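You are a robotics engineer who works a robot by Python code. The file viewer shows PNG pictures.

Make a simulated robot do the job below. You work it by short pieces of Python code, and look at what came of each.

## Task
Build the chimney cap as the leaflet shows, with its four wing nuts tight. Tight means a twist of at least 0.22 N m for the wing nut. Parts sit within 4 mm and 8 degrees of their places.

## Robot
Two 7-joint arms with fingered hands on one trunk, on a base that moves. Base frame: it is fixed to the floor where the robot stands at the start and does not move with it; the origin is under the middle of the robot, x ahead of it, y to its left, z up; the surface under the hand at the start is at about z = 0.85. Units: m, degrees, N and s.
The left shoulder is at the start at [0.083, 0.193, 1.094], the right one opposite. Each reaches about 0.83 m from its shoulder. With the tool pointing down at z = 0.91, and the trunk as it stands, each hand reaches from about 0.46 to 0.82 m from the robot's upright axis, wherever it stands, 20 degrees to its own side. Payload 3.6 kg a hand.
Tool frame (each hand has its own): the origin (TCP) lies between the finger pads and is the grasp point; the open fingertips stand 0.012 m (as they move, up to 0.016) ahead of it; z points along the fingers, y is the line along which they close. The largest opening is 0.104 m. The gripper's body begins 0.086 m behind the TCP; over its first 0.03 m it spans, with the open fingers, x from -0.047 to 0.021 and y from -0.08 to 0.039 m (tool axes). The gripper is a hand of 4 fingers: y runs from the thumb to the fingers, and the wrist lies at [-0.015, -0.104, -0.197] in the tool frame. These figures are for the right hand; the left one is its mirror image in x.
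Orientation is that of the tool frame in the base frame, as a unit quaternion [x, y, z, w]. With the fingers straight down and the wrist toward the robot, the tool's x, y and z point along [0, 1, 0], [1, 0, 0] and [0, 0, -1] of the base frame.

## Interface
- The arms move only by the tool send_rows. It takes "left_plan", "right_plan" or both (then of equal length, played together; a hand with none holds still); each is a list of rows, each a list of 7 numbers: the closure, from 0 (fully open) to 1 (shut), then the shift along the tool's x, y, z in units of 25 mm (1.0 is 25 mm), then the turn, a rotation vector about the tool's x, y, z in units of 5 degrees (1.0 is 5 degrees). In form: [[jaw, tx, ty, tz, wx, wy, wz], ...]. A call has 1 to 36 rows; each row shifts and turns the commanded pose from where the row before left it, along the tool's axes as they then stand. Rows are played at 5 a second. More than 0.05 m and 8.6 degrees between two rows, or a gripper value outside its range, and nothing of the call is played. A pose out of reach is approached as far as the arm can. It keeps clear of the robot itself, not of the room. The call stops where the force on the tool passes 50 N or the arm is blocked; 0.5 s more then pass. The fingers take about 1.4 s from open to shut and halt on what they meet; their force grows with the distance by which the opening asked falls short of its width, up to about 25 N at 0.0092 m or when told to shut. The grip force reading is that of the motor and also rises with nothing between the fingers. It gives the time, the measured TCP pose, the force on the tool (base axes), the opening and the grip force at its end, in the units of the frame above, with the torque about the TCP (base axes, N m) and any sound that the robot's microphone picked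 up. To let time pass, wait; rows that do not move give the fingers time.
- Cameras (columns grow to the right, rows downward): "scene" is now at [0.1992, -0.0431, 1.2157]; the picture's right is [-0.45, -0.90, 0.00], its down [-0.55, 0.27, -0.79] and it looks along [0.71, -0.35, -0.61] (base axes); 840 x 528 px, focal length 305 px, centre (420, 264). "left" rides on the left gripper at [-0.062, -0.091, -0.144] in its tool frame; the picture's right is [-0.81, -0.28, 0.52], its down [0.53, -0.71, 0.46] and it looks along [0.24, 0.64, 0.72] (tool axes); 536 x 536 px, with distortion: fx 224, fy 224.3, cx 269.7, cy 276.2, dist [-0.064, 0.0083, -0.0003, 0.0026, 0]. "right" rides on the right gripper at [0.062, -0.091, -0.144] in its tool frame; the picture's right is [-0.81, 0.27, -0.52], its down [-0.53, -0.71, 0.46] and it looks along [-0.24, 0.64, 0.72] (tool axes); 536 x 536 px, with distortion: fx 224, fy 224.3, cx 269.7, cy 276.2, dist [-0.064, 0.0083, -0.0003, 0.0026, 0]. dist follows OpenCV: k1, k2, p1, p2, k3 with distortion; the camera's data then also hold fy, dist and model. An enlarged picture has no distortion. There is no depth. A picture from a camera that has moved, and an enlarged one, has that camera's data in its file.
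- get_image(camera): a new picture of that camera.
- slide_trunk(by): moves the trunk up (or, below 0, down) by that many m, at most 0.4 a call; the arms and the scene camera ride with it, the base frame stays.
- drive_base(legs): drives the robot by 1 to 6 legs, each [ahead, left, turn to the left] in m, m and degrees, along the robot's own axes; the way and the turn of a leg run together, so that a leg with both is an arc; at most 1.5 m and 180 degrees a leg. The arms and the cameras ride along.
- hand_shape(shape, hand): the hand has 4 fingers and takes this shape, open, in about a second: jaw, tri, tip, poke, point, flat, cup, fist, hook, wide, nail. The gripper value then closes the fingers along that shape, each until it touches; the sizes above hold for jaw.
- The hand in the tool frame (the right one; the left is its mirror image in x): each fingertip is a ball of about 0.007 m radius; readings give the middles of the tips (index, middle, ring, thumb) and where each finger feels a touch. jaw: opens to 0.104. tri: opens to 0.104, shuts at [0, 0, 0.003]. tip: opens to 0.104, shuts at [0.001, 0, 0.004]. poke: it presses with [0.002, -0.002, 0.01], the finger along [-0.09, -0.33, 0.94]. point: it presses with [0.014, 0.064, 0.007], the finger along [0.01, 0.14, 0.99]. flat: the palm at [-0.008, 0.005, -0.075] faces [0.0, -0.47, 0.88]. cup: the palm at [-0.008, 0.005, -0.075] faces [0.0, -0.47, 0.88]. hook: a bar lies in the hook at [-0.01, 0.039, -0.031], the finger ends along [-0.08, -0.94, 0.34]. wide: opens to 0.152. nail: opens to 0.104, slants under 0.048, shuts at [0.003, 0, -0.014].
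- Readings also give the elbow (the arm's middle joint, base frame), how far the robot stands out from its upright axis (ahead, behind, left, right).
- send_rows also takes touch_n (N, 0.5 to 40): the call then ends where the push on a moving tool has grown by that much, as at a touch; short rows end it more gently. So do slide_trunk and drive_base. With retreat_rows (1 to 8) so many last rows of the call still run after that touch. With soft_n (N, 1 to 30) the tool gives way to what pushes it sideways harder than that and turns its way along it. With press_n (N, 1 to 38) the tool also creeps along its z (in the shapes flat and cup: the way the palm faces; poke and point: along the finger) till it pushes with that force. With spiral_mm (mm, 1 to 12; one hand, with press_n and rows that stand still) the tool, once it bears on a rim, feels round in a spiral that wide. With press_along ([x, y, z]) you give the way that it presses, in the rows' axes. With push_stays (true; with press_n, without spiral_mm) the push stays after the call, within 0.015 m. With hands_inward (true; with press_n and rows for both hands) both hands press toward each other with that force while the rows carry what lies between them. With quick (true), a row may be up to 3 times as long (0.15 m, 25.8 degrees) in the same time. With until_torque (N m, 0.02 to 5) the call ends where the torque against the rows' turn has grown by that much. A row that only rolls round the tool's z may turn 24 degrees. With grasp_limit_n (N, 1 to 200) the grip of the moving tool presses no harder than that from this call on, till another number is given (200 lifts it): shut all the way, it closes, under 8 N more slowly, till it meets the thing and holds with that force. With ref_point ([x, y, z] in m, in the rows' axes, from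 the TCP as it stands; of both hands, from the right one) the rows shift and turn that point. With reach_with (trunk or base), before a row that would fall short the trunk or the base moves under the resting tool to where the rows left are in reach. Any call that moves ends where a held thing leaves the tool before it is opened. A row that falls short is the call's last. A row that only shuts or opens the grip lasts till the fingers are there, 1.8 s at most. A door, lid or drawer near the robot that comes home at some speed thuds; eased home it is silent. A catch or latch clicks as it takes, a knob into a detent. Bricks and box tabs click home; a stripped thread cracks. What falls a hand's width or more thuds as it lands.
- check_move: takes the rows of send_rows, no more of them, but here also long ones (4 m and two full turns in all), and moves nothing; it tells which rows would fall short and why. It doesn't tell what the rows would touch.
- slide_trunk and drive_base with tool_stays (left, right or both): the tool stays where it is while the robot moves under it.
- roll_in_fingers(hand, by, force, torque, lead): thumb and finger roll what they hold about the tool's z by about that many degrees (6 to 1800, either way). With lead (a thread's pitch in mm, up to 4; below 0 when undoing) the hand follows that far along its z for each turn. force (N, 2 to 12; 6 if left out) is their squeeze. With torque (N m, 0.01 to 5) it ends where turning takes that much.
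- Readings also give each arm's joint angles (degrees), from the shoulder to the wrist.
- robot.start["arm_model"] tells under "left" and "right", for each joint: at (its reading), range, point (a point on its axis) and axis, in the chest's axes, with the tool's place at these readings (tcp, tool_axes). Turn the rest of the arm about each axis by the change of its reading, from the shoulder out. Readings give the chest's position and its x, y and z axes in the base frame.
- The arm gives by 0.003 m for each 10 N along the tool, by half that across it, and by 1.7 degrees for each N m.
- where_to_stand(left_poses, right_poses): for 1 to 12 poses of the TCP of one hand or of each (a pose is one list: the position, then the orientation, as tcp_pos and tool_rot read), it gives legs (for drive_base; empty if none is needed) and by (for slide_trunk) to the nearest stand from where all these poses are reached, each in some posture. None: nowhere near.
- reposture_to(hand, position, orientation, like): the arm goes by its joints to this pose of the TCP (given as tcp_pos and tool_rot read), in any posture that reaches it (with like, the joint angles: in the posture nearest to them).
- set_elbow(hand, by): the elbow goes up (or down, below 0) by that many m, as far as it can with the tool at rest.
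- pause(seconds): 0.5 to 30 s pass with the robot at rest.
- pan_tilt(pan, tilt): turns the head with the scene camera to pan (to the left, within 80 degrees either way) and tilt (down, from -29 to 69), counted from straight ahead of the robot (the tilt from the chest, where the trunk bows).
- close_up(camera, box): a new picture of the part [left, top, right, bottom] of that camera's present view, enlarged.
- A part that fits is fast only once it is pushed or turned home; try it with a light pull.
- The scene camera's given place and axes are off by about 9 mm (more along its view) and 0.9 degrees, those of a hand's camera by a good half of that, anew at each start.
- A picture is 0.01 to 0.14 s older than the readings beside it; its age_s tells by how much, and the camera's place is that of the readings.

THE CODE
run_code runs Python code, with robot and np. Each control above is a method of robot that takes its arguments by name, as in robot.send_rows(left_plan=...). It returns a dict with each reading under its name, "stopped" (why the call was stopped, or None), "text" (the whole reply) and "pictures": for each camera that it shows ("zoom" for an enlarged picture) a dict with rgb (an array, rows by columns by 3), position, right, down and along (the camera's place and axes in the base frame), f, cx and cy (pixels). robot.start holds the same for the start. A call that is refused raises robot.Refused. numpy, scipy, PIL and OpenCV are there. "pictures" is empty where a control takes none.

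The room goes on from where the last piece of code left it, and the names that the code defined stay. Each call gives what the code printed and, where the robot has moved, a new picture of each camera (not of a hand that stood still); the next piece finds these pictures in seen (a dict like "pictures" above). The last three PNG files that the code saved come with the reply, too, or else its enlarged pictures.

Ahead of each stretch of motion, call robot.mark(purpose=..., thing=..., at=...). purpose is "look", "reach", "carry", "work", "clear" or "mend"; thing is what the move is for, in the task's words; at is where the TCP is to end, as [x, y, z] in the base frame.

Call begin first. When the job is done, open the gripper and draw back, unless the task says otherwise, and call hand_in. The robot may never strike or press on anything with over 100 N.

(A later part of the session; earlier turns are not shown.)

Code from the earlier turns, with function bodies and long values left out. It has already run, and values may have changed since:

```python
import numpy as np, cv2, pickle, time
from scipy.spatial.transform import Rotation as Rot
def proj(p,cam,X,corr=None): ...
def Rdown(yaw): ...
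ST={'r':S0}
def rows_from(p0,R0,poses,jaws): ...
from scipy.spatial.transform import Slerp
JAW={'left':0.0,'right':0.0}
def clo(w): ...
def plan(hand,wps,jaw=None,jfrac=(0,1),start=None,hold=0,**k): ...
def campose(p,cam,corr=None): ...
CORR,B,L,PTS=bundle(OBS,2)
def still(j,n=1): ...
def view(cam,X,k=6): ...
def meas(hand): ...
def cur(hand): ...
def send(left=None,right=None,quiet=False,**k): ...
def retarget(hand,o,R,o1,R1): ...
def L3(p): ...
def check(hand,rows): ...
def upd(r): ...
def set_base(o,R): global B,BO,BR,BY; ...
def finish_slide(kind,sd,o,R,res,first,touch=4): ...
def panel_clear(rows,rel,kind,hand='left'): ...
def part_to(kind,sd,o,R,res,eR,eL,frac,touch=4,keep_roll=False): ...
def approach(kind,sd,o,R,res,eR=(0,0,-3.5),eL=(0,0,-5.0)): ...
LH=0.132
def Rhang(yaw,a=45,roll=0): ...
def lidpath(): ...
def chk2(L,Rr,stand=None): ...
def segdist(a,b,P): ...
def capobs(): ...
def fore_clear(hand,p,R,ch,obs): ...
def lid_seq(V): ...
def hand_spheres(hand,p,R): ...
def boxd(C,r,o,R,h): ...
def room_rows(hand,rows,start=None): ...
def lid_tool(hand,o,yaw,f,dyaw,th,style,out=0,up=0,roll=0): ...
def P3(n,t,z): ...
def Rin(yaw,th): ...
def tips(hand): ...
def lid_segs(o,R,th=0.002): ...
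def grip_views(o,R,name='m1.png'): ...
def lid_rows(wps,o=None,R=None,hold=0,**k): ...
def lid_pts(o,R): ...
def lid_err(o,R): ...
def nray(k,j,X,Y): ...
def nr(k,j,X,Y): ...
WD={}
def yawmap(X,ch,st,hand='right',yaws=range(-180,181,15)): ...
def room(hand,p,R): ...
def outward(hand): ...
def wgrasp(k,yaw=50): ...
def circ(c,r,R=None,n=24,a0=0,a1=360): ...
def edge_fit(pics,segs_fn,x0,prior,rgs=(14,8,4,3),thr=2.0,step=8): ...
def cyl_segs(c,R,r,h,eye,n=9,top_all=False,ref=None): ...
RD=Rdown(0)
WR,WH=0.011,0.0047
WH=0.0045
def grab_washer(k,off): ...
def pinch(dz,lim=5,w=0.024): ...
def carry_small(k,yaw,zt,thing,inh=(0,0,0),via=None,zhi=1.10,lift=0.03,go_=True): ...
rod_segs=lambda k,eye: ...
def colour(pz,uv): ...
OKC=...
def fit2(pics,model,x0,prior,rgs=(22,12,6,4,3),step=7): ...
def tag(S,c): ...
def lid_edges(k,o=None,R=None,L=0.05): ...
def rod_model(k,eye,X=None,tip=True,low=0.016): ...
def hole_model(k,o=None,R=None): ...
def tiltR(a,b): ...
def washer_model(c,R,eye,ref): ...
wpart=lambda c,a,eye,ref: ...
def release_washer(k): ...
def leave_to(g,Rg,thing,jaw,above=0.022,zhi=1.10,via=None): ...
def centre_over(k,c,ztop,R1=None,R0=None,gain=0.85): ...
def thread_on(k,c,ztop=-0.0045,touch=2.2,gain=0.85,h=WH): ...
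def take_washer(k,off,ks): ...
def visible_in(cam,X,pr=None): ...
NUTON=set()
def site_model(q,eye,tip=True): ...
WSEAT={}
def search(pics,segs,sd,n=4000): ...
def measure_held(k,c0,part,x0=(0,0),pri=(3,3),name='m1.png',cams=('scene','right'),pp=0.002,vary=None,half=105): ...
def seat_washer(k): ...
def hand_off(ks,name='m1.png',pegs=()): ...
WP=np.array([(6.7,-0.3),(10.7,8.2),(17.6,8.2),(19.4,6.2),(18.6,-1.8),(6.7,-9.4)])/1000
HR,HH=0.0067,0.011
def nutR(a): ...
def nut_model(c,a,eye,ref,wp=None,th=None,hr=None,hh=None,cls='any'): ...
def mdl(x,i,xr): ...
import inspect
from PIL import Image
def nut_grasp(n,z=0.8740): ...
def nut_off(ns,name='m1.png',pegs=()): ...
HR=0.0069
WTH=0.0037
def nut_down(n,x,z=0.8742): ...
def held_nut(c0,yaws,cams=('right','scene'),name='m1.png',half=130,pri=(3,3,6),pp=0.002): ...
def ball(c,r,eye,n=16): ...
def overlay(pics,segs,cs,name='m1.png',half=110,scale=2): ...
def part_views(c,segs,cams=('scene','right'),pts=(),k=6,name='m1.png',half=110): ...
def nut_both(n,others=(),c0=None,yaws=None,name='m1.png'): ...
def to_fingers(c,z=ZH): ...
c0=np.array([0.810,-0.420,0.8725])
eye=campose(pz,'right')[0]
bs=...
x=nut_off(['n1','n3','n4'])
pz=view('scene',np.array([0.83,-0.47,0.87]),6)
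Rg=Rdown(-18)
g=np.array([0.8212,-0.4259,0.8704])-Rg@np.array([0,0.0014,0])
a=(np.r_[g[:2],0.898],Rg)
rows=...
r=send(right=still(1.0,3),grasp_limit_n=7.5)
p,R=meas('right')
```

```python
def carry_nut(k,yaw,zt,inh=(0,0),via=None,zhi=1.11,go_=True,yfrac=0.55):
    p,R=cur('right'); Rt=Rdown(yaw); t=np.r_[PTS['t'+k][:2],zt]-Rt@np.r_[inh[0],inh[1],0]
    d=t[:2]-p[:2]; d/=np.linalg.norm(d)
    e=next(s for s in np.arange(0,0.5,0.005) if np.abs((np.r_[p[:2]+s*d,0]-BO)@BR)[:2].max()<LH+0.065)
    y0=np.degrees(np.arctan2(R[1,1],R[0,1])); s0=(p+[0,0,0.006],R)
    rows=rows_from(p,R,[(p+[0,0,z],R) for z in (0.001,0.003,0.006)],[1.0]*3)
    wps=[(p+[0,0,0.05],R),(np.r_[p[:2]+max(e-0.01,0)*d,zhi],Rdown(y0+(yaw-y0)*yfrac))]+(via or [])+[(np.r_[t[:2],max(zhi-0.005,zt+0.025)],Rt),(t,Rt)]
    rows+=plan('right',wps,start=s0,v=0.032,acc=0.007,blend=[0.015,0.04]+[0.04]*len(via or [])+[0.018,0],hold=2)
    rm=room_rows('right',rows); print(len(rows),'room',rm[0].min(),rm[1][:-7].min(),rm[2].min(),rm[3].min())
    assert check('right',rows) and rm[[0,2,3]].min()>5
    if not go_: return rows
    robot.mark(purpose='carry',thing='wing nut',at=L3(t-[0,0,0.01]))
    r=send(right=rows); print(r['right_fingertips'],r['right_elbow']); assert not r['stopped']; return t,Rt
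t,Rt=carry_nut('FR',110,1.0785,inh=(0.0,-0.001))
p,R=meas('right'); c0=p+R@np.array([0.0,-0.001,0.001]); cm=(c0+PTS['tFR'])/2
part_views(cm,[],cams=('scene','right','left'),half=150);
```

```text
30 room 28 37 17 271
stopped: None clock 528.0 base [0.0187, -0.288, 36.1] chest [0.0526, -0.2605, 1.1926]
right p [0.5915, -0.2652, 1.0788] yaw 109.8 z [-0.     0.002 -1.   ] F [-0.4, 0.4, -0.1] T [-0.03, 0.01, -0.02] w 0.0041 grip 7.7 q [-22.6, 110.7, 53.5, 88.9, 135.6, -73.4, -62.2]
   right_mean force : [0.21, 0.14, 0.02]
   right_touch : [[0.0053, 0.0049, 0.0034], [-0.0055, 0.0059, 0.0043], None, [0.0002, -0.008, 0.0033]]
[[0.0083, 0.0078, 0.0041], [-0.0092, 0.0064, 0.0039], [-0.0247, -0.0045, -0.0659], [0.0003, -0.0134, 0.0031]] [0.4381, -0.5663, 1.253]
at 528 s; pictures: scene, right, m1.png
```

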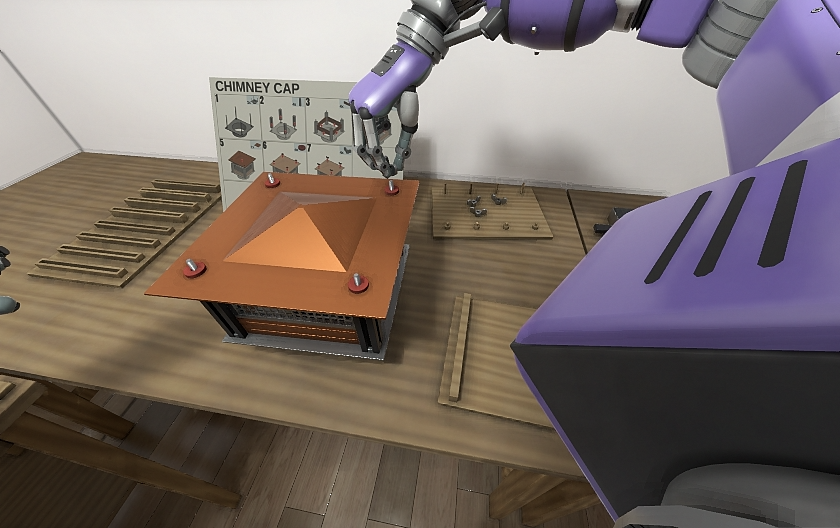

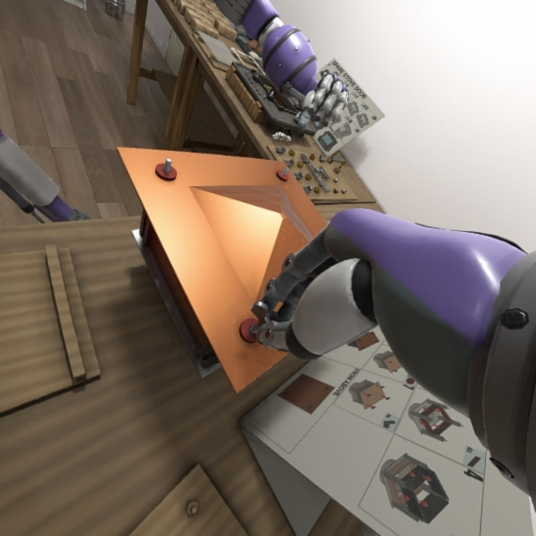

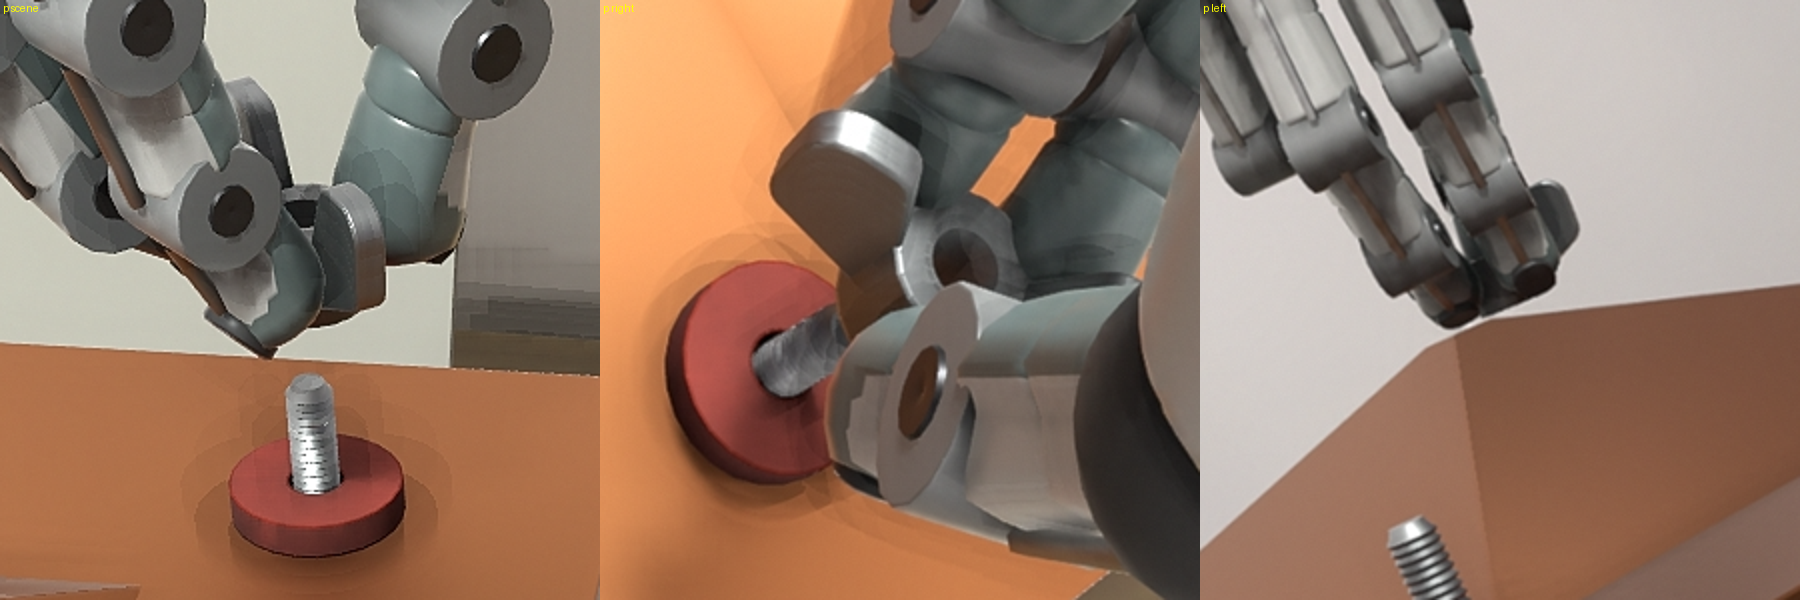

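```python
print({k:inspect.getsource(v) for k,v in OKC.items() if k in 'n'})
def poly_sd(P,poly):
    # signed distance (approx.) of 2-D points from a convex polygon given in order
    d=[]
    ar=sum(poly[i][0]*poly[(i+1)%len(poly)][1]-poly[i][1]*poly[(i+1)%len(poly)][0] for i in range(len(poly)))
    for i in range(len(poly)):
        a,b=poly[i],poly[(i+1)%len(poly)]; e=(b-a)/np.linalg.norm(b-a); n=np.array([e[1],-e[0]])*np.sign(ar); d.append((P-a)@n)
    return np.max(d,0)
def nut_sd(X,c,R,wp,th,hr,hh):
    L=(X-c)@R; hub=np.maximum(np.hypot(L[:,0],L[:,1])-hr,np.maximum(-L[:,2],L[:,2]-hh))
    return np.minimum(hub,np.maximum(poly_sd(np.c_[np.abs(L[:,0]),-L[:,2]],wp),np.abs(L[:,1])-th/2))
def finger_caps():
    p,R=meas('right'); T=np.array(ST['r']['right_fingertips']); C=[]
    for i in (0,1):
        t=T[i]+[-0.0012,-0.0005,0]; a=t+[0,0.0115,-0.0155]; C+=[(t,a,0.0074),(a-[0.004,0,0],a+[0.004,0,0],0.0082),(a,a+[0,0.012,-0.024],0.008)]
    t=T[3]+[-0.0005,0,0]; a=t+[0,-0.007,-0.022]; C+=[(t,a,0.0078),(a-[0.005,0,0],a+[0.005,0,0],0.0088),(a,a+[-0.002,-0.009,-0.028],0.009),(a+[-0.004,-0.01,-0.03],a+[-0.005,-0.012,-0.05],0.016)]
    return [(p+R@a,p+R@b,r) for a,b,r in C]
_VC={}
def nut2(c,a,eye,ref,wp=None,th=None,hr=None,hh=None,cls='any',caps=(),ns=3,inner=False):
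    wp=WP if wp is None else wp; th=th or WTH; hr=hr or HR; hh=hh or HH
    c0,a0=(c,a) if ref is None else ref; R0=nutR(a0); v=R0.T@(eye-c0)
    def build(c,R,wp,th,hr,hh):
        S=cyl_segs(c,R,hr,hh,eye,n=6,top_all=True,ref=(c0,R0)); S=S[:-2]+[(q[0]+(q[1]-q[0])*j/3,q[0]+(q[1]-q[0])*(j+1)/3) for q in S[-2:] for j in range(3)]
        if v[2]<-0.2*np.linalg.norm(v): S+=circ(c,0.0031,R,8)
        for s in (1,-1):
            for i in range(len(wp)-1):
                d=WP[i+1]-WP[i]; mo=np.array([-s*d[1],0,-d[0]]); y=np.sign(v[1])*th/2*(-1 if mo@v>0 else 1)
                A,B=(c+R@np.array([s*q[0],y,-q[1]]) for q in (wp[i],wp[i+1])); m=max(1,int(round(np.linalg.norm(d)/0.004)))
                S+=[(A+(B-A)*j/m,A+(B-A)*(j+1)/m) for j in range(m)]
        return S
    key=(tuple(np.round(c0,6)),tuple(np.round(a0,3)),tuple(np.round(eye,5)),len(caps))
    if key not in _VC:
        S0_=build(c0,R0,WP,WTH,HR,HH); ok=[]
        for A,B in S0_:
            M=(A+B)/2; u=(eye-M)/np.linalg.norm(eye-M); X=M+np.arange(0.0015,0.09,0.001)[:,None]*u
            ok.append(nut_sd(X,c0,R0,WP,WTH,HR,HH).min()>-0.0002 and all((segdist(p_,q_,X)-r_).min()>0.0003 for p_,q_,r_ in caps))
        _VC[key]=ok
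    return tag([s for s,o in zip(build(c,nutR(a),wp,th,hr,hh),_VC[key]) if o],cls)
NS=['n2','n3','n4']; WP=np.array([[0.0066,0.0],[0.0106,0.0086],[0.0174,0.0086],[0.0194,0.0064],[0.0187,-0.0016],[0.0066,-0.0092]]); WTH=0.004; HH=0.0113
pics=[('scene',view('scene',PTS[n+'top'],6)) for n in NS]; eye=campose(pics[0][1],'scene')[0]
def mdl(x,i,xr):
    C=lambda x:PTS[NS[i]+'top']+np.r_[x[3*i:3*i+2],x[9]+0.0003]
    return nut2(C(x),(0,0,WD[NS[i]]+x[3*i+2]),eye,(C(xr),(0,0,WD[NS[i]]+xr[3*i+2])),wp=WP+x[12:].reshape(-1,2),th=WTH+x[10],hr=HR+x[11],hh=HH+x[9])
x,sd=fit2(pics,mdl,np.zeros(24),[0.001,0.001,2]*3+[0.0003,0.0003,0.0002]+[0.0003]*12,rgs=(6,6,6),step=3)
print(np.round(x[[2,5,8]],1),np.round(x[9:]*1000,2))
overlay(pics,[[s[:2] for s in mdl(x,i,x)] for i in range(3)],[PTS[n+'top'] for n in NS],half=70,scale=4);
```

```text
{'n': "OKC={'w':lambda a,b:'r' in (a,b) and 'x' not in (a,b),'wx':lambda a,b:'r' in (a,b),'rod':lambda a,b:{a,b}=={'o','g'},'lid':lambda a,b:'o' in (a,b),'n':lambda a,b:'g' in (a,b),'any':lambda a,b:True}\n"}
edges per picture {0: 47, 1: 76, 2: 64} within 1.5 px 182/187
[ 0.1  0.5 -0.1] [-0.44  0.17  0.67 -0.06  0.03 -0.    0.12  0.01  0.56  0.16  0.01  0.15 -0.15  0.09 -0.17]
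at 528 s; pictures: m1.png
```

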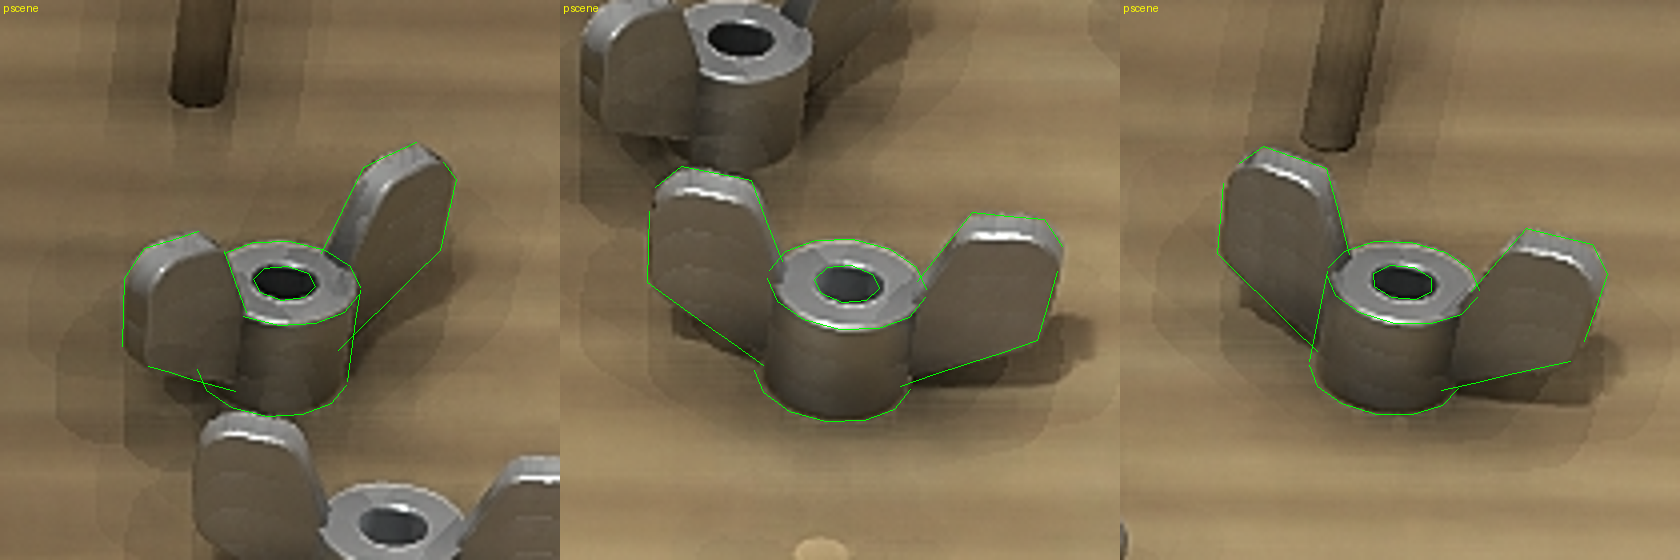

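```python
WP=WP+x[12:].reshape(-1,2); WP[0,0]=WP[-1,0]=0.0069; WP[1,1]=WP[2,1]=0.009; WTH=0.0041; HR=0.0073; HH=0.011; _VC.clear()
def measure_nut(k,inh=(0,-0.001,0.001),cams=('scene','right'),pri=(2.5,2.5,5),vary=(-8,0,8),half=130,pp=0.0015,a0=(0,0,0)):
    p,R=meas('right'); yw=np.degrees(np.arctan2(R[1,1],R[0,1]))+90+a0[2]; caps=finger_caps()
    return measure_held(k,p+R@np.array(inh),lambda c,a,eye,ref:nut2(c,a,eye,ref,caps=caps),x0=(a0[0],a0[1],yw),pri=pri,cams=cams,vary=[(a0[0],a0[1],yw+v) for v in vary],half=half,pp=pp)
c,a=measure_nut('FR',half=190)
```

```text
edges per picture {0: 116, 1: 127, 2: 51, 3: 67} within 1.5 px 329/361
top - rod tip mm [ 0.2 -0.9 21.7] sd [0.08 0.07 0.1 ] angles [  0.6  -1.4 200.2] views off [-0.  -0.1  0.1  1.1  0.6 -0.1] in hand [ 0.8 -0.5 -0.1]
at 528 s; pictures: m1.png
```

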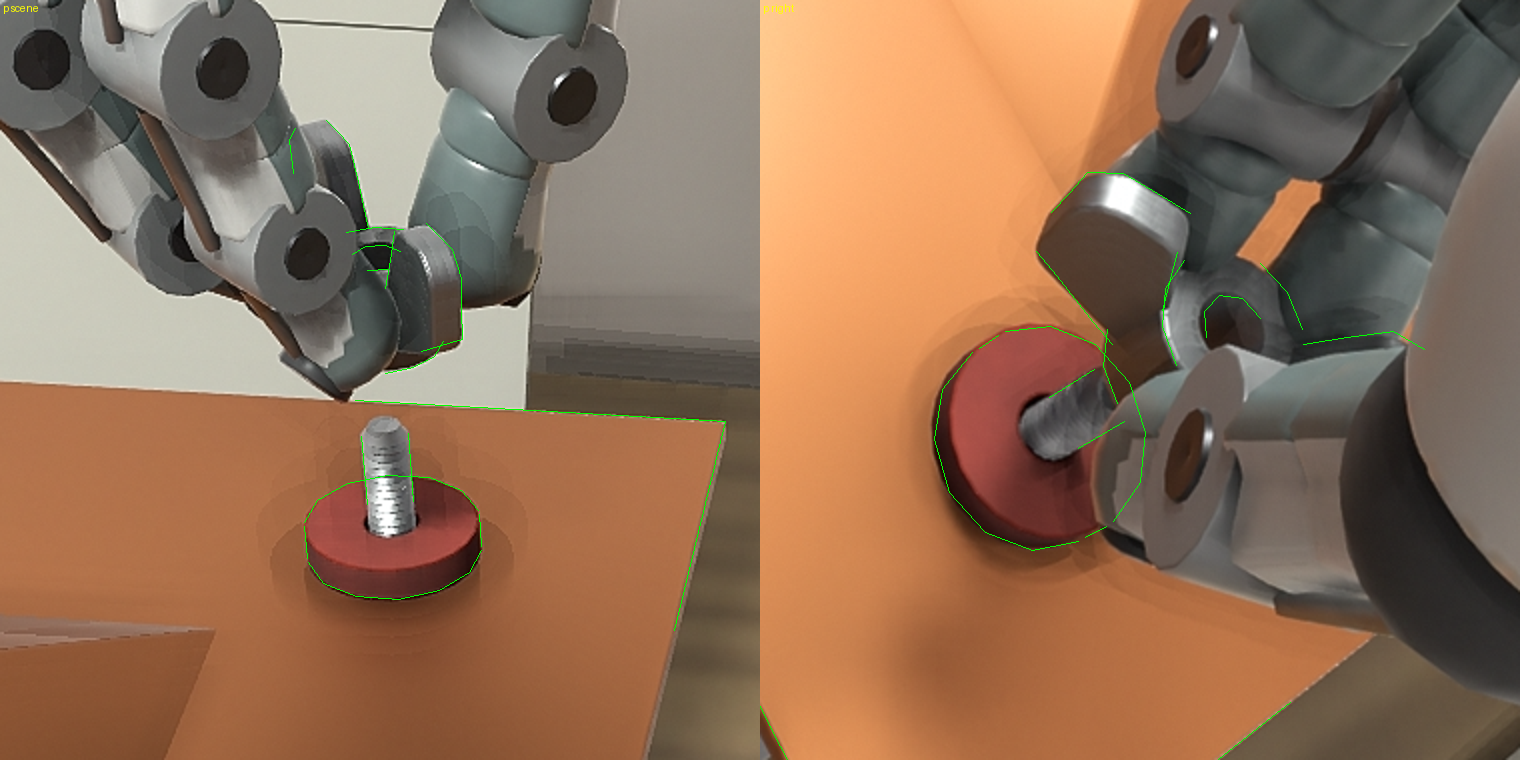

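```python
def nut_bottom(c,a): return c+nutR(a)[:,2]*HH
def nut_to(k,c,a,gap,gain=0.8,touch=2.0,level=0.7,v=0.0025):
    b=nut_bottom(c,a); T=PTS['t'+k]; goal=np.r_[b[:2]+gain*(T-b)[:2],T[2]+gap]
    Tl=retarget('right',b,nutR(a),goal,nutR((a[0]*(1-level),a[1]*(1-level),a[2]))); mid=(Tl[0]+[0,0,max(b[2]-goal[2],0)*0.5],Tl[1])
    return send(right=plan('right',[mid,Tl],v=v,w=1.5,acc=0.004,blend=0.001,hold=2),touch_n=touch)
r=nut_to('FR',c,a,0.002)
c,a=measure_nut('FR',inh=(0.0008,-0.0005,0),half=150,vary=(0,),pp=0.001); print('bottom - tip',np.round((nut_bottom(c,a)-PTS['tFR'])*1000,1))
```

```text
stopped: None clock 529.6 base [0.0187, -0.2881, 36.1] chest [0.0527, -0.2605, 1.1926]
right p [0.5902, -0.2644, 1.0703] yaw 109.8 z [-0.022 -0.004 -1.   ] F [-0.5, 0.2, -0.3] T [-0.02, -0.03, -0.03] w 0.0049 grip 7.2 q [-23.9, 111.3, 53.1, 88.2, 136.4, -73.1, -62.8]
   right_mean force : [0.12, 0.15, -0.18]
   right_touch : [[0.0058, 0.0053, 0.0039], [-0.0049, 0.0055, 0.0041], None, [0.0, -0.007, 0.0031]]
edges per picture {0: 112, 1: 126, 2: 51, 3: 68} within 1.5 px 317/357
top - rod tip mm [-0.   0.9 14.4] sd [0.08 0.08 0.09] angles [ -4.5   1.4 203.4] views off [-0.  -0.1  0.1  0.5  1.4 -0.6] in hand [-0.2  1.  -0.8]
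bottom - tip [-0.3  0.   3.4]
at 530 s; pictures: scene, right, m1.png
```

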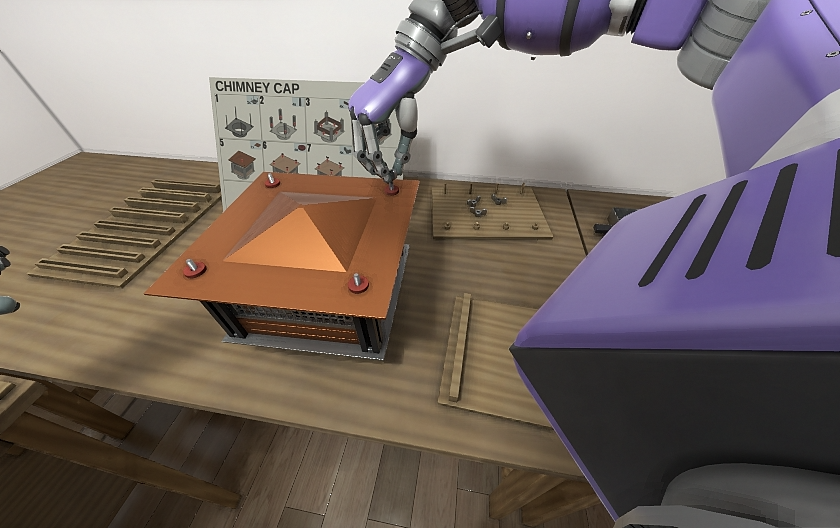

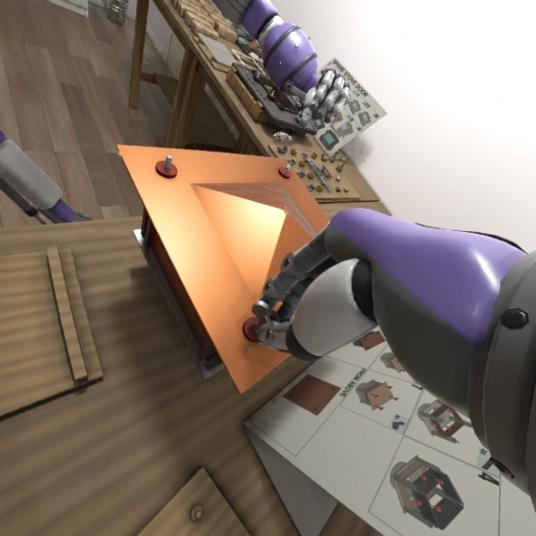

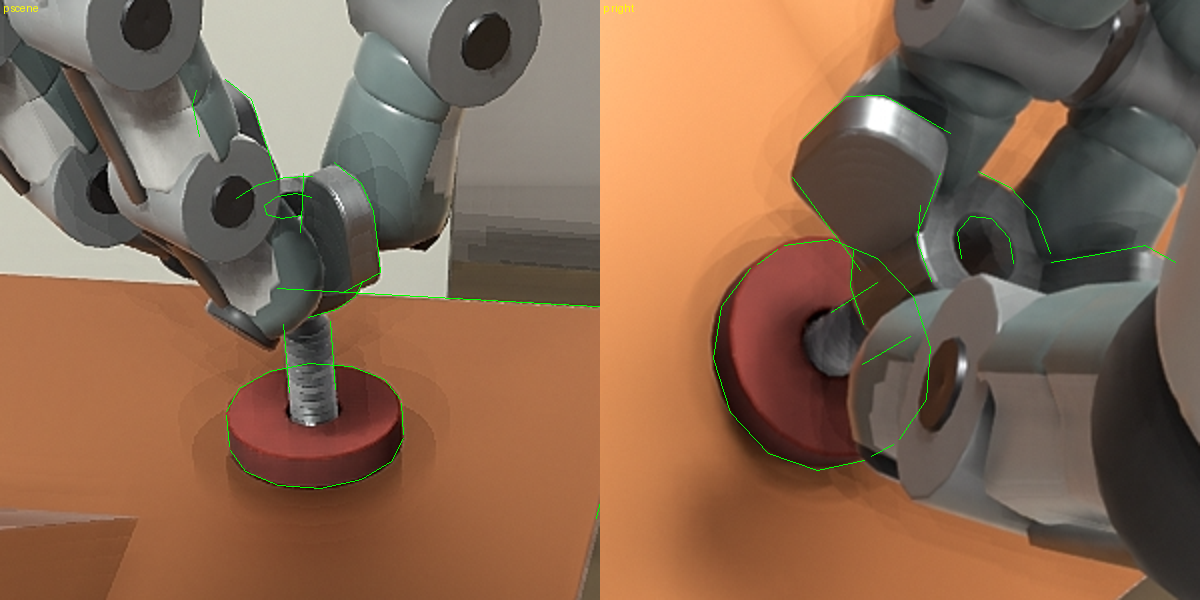

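```python
def nut_set(k,c,a,depth=0.003,gain=0.8,touch=1.8,level=0.7):
    b=nut_bottom(c,a); T=PTS['t'+k]; xy=b[:2]+gain*(T-b)[:2]; gap=b[2]-T[2]; R1=nutR((a[0]*(1-level),a[1]*(1-level),a[2]))
    zs=[gap,gap*0.7,gap*0.35]+list(np.arange(0,-depth-1e-6,-0.00075)); ps=[retarget('right',b,nutR(a),np.r_[xy,T[2]+z],R1) for z in zs]
    p,R=cur('right'); ps=[((p+ps[0][0])/2,Slerp([0,1],Rot.from_matrix([R,ps[0][1]]))(0.5).as_matrix())]+ps
    return send(right=rows_from(p,R,ps,[1.0]*len(ps))+still(1.0,2),touch_n=touch)
robot.mark(purpose='carry',thing='wing nut',at=L3(PTS['tFR']+[0,0,0.009]))
r=nut_set('FR',c,a)
c,a=measure_nut('FR',inh=(0.0003,0.0002,0),half=150,vary=(0,),pp=0.001); print('bottom - tip',np.round((nut_bottom(c,a)-PTS['tFR'])*1000,1))
```

```text
stopped: None clock 532.0 base [0.0187, -0.288, 36.1] chest [0.0526, -0.2605, 1.1926]
right p [0.5898, -0.264, 1.0656] yaw 109.8 z [-0.004  0.046 -0.999] F [-0.3, -0.1, 0.8] T [0.03, -0.03, -0.04] w 0.0048 grip 7.6 q [-24.4, 109.1, 53.3, 89.8, 136.6, -70.5, -64.8]
   right_mean force : [-0.07, -0.33, 0.03]
   right_touch : [[0.0056, 0.0043, 0.0042], [-0.0044, 0.0041, 0.004], None, [0.0008, -0.0075, 0.0033]]
edges per picture {0: 97, 1: 102, 2: 49, 3: 90} within 1.5 px 306/338
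top - rod tip mm [0.4 0.7 7.7] sd [0.09 0.09 0.11] angles [ -2.3  -1.2 200.1] views off [-0.  -0.3  0.1  1.3  1.7  0.9] in hand [-1.6  0.2 -0.4]
bottom - tip [ 0.7  0.3 -3.3]
at 532 s; pictures: scene, right, m1.png
```

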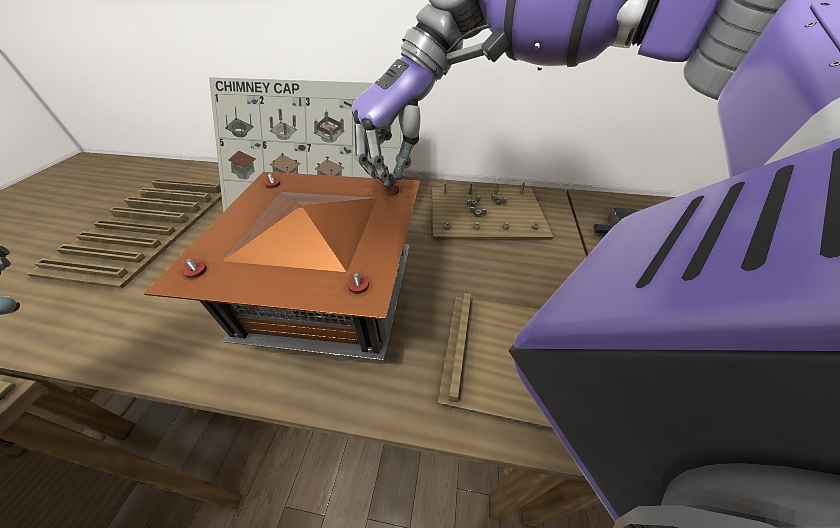

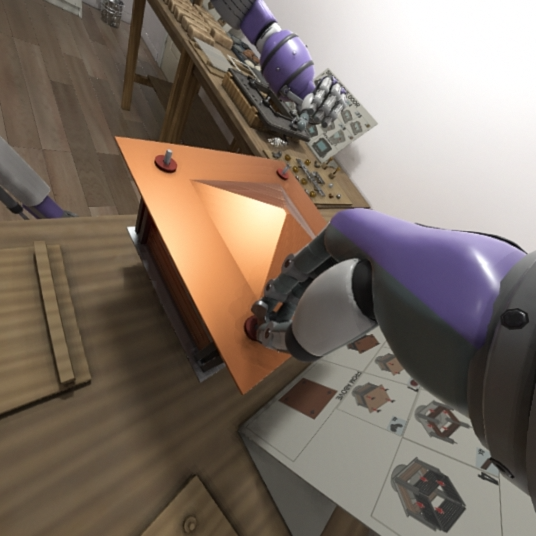

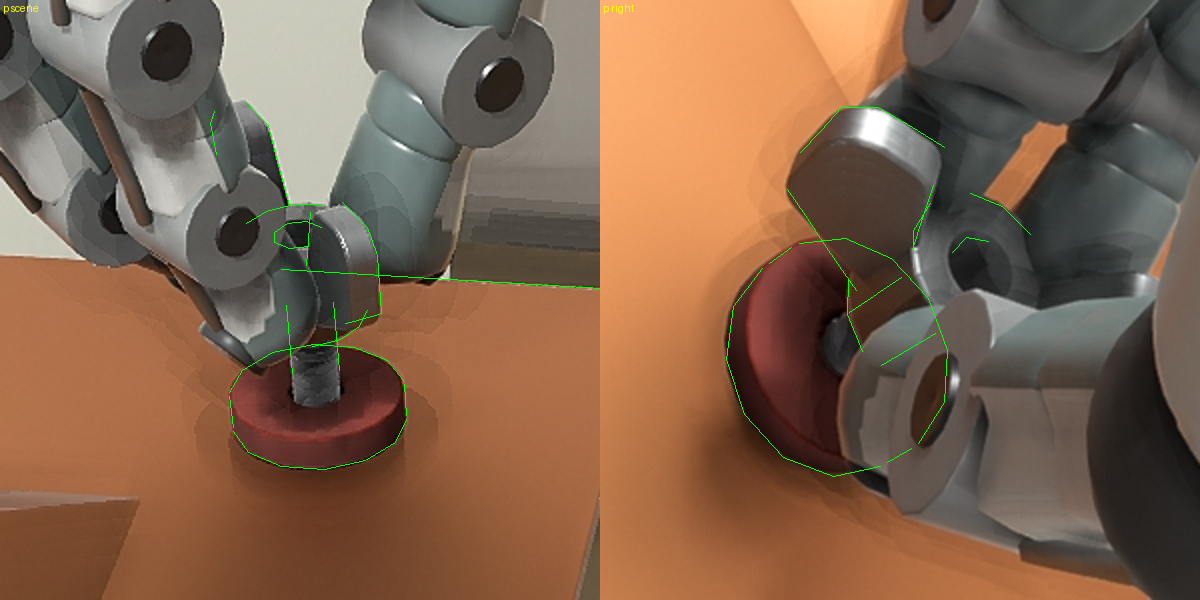

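```python
p,R=cur('right'); ps=[(p-[0.0002,0.0001,z],R) for z in np.arange(0.00075,0.0061,0.00075)]
r=send(right=rows_from(p,R,ps,[1.0]*len(ps))+still(1.0,2),touch_n=1.8); print(r['text'][-400:])
c,a=measure_nut('FR',inh=(-0.0005,0.0002,0),half=150,vary=(0,),pp=0.001); print('bottom - tip',np.round((nut_bottom(c,a)-PTS['tFR'])*1000,1))
```

```text
stopped: None clock 534.2 base [0.0187, -0.288, 36.1] chest [0.0526, -0.2605, 1.1926]
right p [0.5895, -0.2632, 1.0576] yaw 109.8 z [-0.002  0.046 -0.999] F [-0.6, 0.2, -0.3] T [0.04, 0.01, 0.01] w 0.0048 grip 7.4 q [-24.9, 108.8, 53.0, 90.3, 136.4, -69.8, -65.1]
   right_mean force : [-0.34, -0.59, -0.21]
   right_touch : [[0.0067, 0.0039, 0.0034], [-0.0048, 0.0043, 0.0047], None, [0.0004, -0.0078, 0.0026]]
65.1]
right_elbow: [0.4375, -0.5757, 1.2465]
right joints allow a turn about the tool's z of: [220.0, -120.0]
trunk travel left (down, up): [-0.419, 0.117]
robot x, y, heading: [0.0187, -0.288, 36.1]
stands out: [0.643, 0.26, 0.434, 0.56]
chest position: [0.0526, -0.2605, 1.1926]
chest axes: [[0.7193, 0.5285, -0.4508], [-0.5921, 0.8059, 0.0], [0.3633, 0.2669, 0.8926]]
head pan, tilt: [-44.9, 45.0]
edges per picture {0: 87, 1: 115, 2: 47, 3: 91} within 1.5 px 310/340
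top - rod tip mm [-0.   0.7  1.5] sd [0.08 0.11 0.12] angles [ -1.1  -2.5 202.5] views off [-0.  -0.4  0.1  0.4  1.   0.7] in hand [-0.3 -0.8 -1.9]
bottom - tip [ 0.5  0.5 -9.5]
at 534 s; pictures: scene, right, m1.png
```

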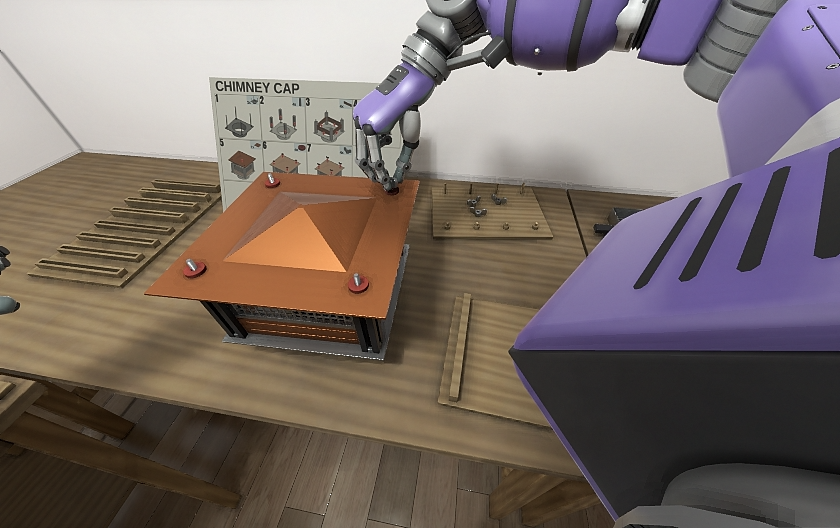

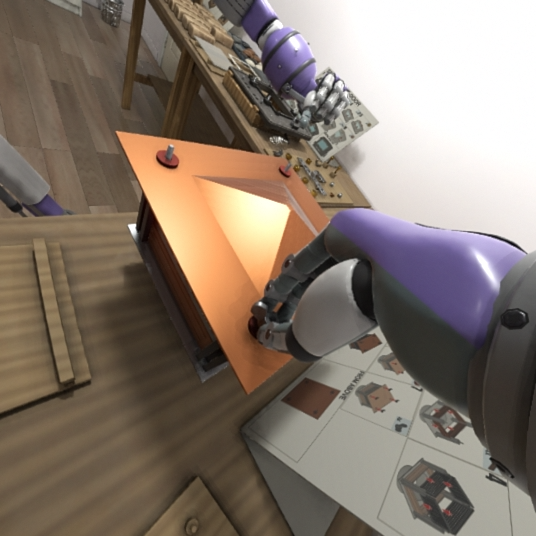

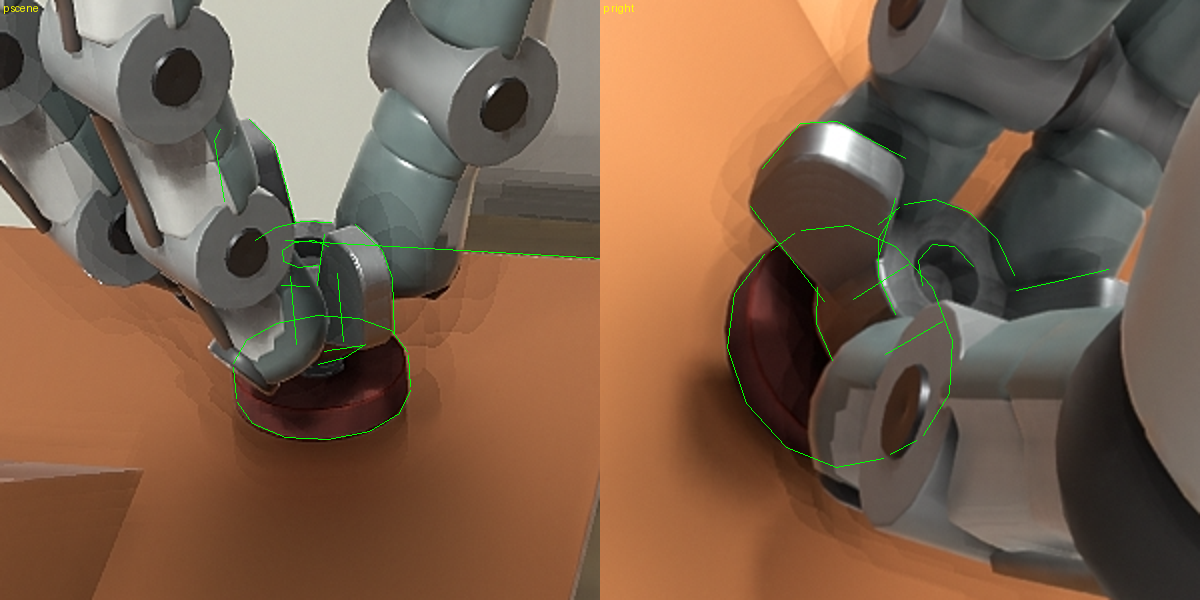

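```python
p,R=cur('right'); ps=[(p-[0.0001,0.0003,z],R) for z in np.arange(0.0006,0.0049,0.0006)]
r=send(right=rows_from(p,R,ps,[1.0]*len(ps))+still(1.0,2),touch_n=1.8); print([k for k in r if 'sound' in k or 'heard' in k])
c,a=measure_nut('FR',inh=(-0.0003,-0.0003,-0.001),half=150,vary=(0,),pp=0.001); print('bottom - tip',np.round((nut_bottom(c,a)-PTS['tFR'])*1000,1))
```

```text
stopped: stopped in row 4 (right hand): the force on the tool changed by as much as was asked; the commanded pose now lies on the row's line, as far along as the tool got clock 535.6 base [0.0187, -0.288, 36.1] chest [0.0526, -0.2606, 1.1926]
right p [0.5887, -0.2628, 1.0582] yaw 109.8 z [-0.002  0.046 -0.999] F [-0.4, 0.1, 0.9] T [-0.01, -0.02, -0.02] w 0.0049 grip 7.5 q [-25.0, 108.8, 52.9, 90.4, 136.4, -69.6, -65.2]
   right_touch : [[0.0051, 0.0035, 0.0032], [-0.0053, 0.0039, 0.0028], None, [-0.0006, -0.0076, 0.0031]]
   stopped in row 4 (right hand) : the force on the tool changed by as much as was asked; the commanded pose now lies on the row's line, as far along as the tool got
[]
edges per picture {0: 83, 1: 101, 2: 46, 3: 90} within 1.5 px 298/320
top - rod tip mm [0.1 0.4 0.8] sd [0.09 0.1  0.1 ] angles [ -0.1  -0.1 202.4] views off [-0.  -0.4  0.1  1.2  1.5  0.1] in hand [-1.8 -1.7 -0.1]
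bottom - tip [  0.2   0.4 -10.2]
at 536 s; pictures: scene, m1.png
```

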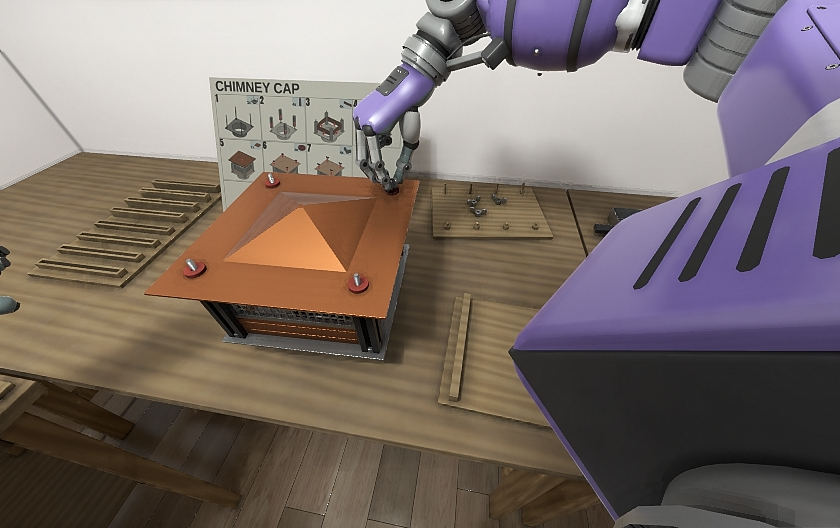

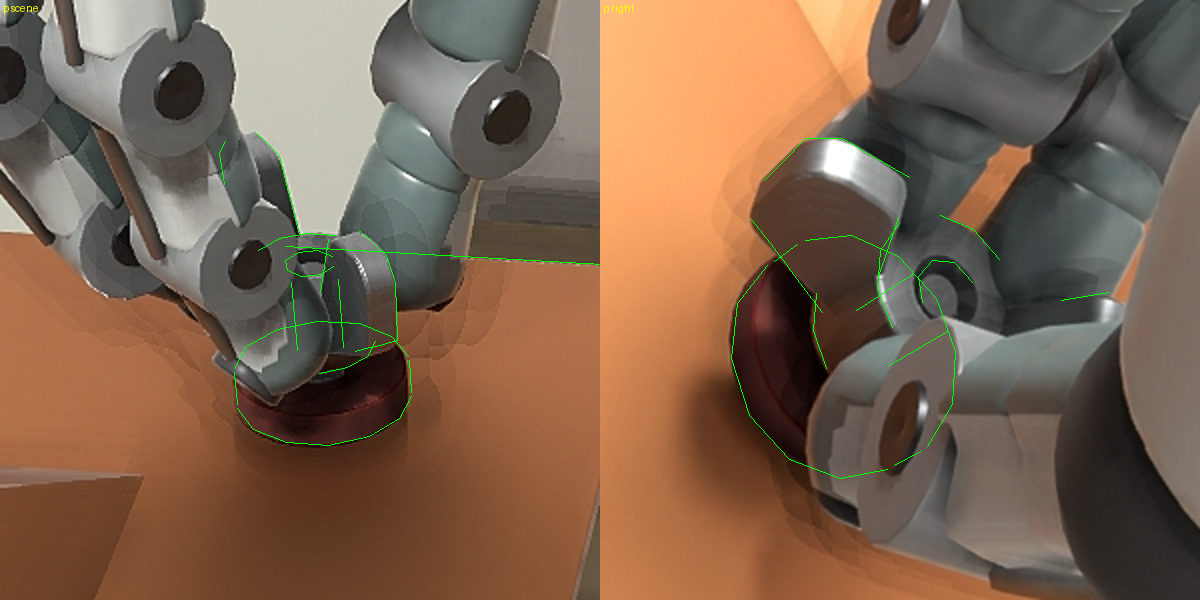

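```python
def yaw_of(R): return float(np.degrees(np.arctan2(R[1,1],R[0,1])))
def turn_rows(y1,w=8.0,jaw=1.0,level=True,hold=2,start=None,dz=0.0):
    p,R=start or cur('right'); y0=yaw_of(R); y0=y1+(y0-y1)%360 if y0<y1 else y0
    n=int(np.ceil(abs(y1-y0)/w))+2; u=np.r_[0.25,0.75,np.ones(n-4),0.75,0.25]; u=np.cumsum(u)/u.sum()
    E=Rot.from_matrix(Rdown(y0).T@R).as_rotvec()
    ps=[(p+[0,0,dz*s],Rdown(y0+(y1-y0)*s)@Rot.from_rotvec(E*((1-min(s*3,1)) if level else 1)).as_matrix()) for s in u]
    return rows_from(p,R,ps,[jaw]*n)+still(jaw,hold)
rows=turn_rows(-52); print(len(rows),np.abs(np.array(rows)[:,4:]).max(0)*5, room_rows('right',rows).min(1)); assert check('right',rows)
robot.mark(purpose='work',thing='wing nut',at=L3(cur('right')[0]))
r=send(right=rows,press_n=2,soft_n=3,until_torque=0.12); print(r['text'].split('\n')[0],r['right_fingertips'])
NUTON=set(NUTON)|{'FR'}
p,R=meas('right'); part_views(PTS['tFR'],[],cams=('scene','right'),half=150);
```

```text
25 [0.4455 0.155  7.7061] [  7   5 156 311]
stopped: None clock 540.8 base [0.0187, -0.2881, 36.1] chest [0.0527, -0.2608, 1.1926]
right p [0.5907, -0.2637, 1.0548] yaw -52.0 z [ 0.005  0.004 -1.   ] F [1.6, -2.0, 2.0] T [0.0, 0.01, 0.02] w 0.0053 grip 7.3 q [-18.3, 135.7, 42.6, 107.9, 90.6, -97.3, 137.1]
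   right_mean force : [2.86, -1.39, 1.8]
   right_touch : [[0.0053, 0.0033, 0.0042], [-0.0079, 0.0044, 0.0037], None, [-0.0001, -0.0072, 0.0025]]
clock: 540.8 [[0.0093, 0.0064, 0.0034], [-0.0075, 0.0091, 0.0036], [-0.0252, -0.0044, -0.0665], [0.0, -0.0124, 0.0032]]
at 541 s; pictures: scene, right, m1.png
```

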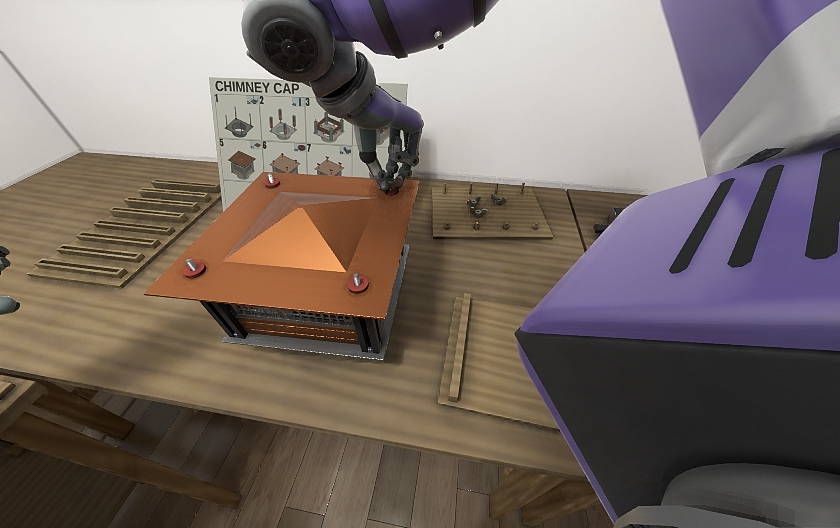

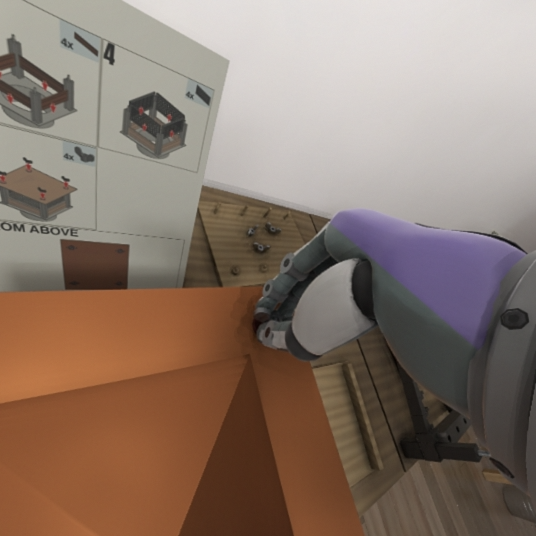

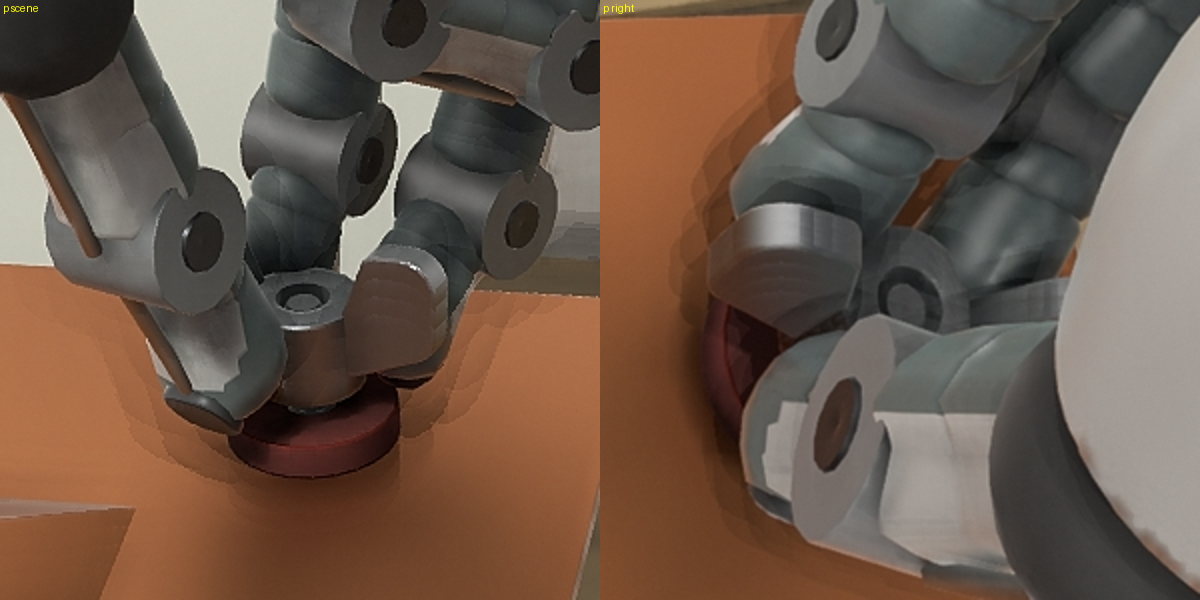

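```python
NUT={}
def nut_state(k,yaws=None,z0=None,caps=None,name='m1.png',cams=('scene',),half=130,scale=3):
    T=PTS['t'+k]; z0=NUT.get(k,(0.0005,0))[0] if z0 is None else z0; c0=T+[0,0,z0]; caps=finger_caps() if caps is None else caps
    pics=[(cam,view(cam,c0,6)) for cam in cams]; eyes=[campose(pz,cam)[0] for cam,pz in pics]
    site=[tag(lid_edges(k),'lid')+tag(cyl_segs(WSEAT[k],RD,WR,WH,e,n=6)[6:],'wx') for e in eyes]
    sh=[search([pics[i]],[[s[:2] for s in site[i]]],0.0003 if cams[i]=='scene' else 0.0012,n=1500)[0] for i in range(len(cams))]; bs=(-1e9,)
    for yw in (np.arange(0,180,6) if yaws is None else yaws):
        S=[[(a+sh[i],b+sh[i]) for a,b,_ in nut2(c0,(0,0,yw),eyes[i],None,caps=caps)] for i in range(len(cams))]
        d,sc=search(pics,S,np.array([0.0001,0.0001,0.001]),n=300)
        if sc>bs[0]: bs=(sc,d,yw)
    def mdl(x,i,xr):
        j=4+3*i; return [(a+x[j:j+3],b+x[j:j+3],c) for a,b,c in site[i]+nut2(c0+x[:3],(0,0,x[3]),eyes[i],(c0+xr[:3],(0,0,xr[3])),caps=caps)]
    x,sd=fit2(pics,mdl,np.r_[0,0,bs[1][2],bs[2],np.ravel(sh)],np.r_[0.0001,0.0001,0.001,5,[0.0004]*3*len(cams)],rgs=(7,6,6),step=5)
    overlay(pics,[[s[:2] for s in mdl(x,i,x)] for i in range(len(cams))],[c0]*len(cams),name,half=half,scale=scale)
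    NUT[k]=(z0+x[2],x[3]%180); print(k,'hub top over rod tip mm %.2f'%(NUT[k][0]*1000),'gap to washer mm %.2f'%((T[2]+NUT[k][0]-HH-WSEAT[k][2])*1000),'wing yaw %.1f'%NUT[k][1],'view off',np.round(x[4:]*1000,1)); return NUT[k]
nut_state('FR',yaws=np.arange(30,80,5));
```

```text
edges per picture {0: 104} within 1.5 px 90/104
FR hub top over rod tip mm 0.64 gap to washer mm 3.24 wing yaw 56.4 view off [-0.2 -0.5  0.1]
at 541 s; pictures: m1.png
```

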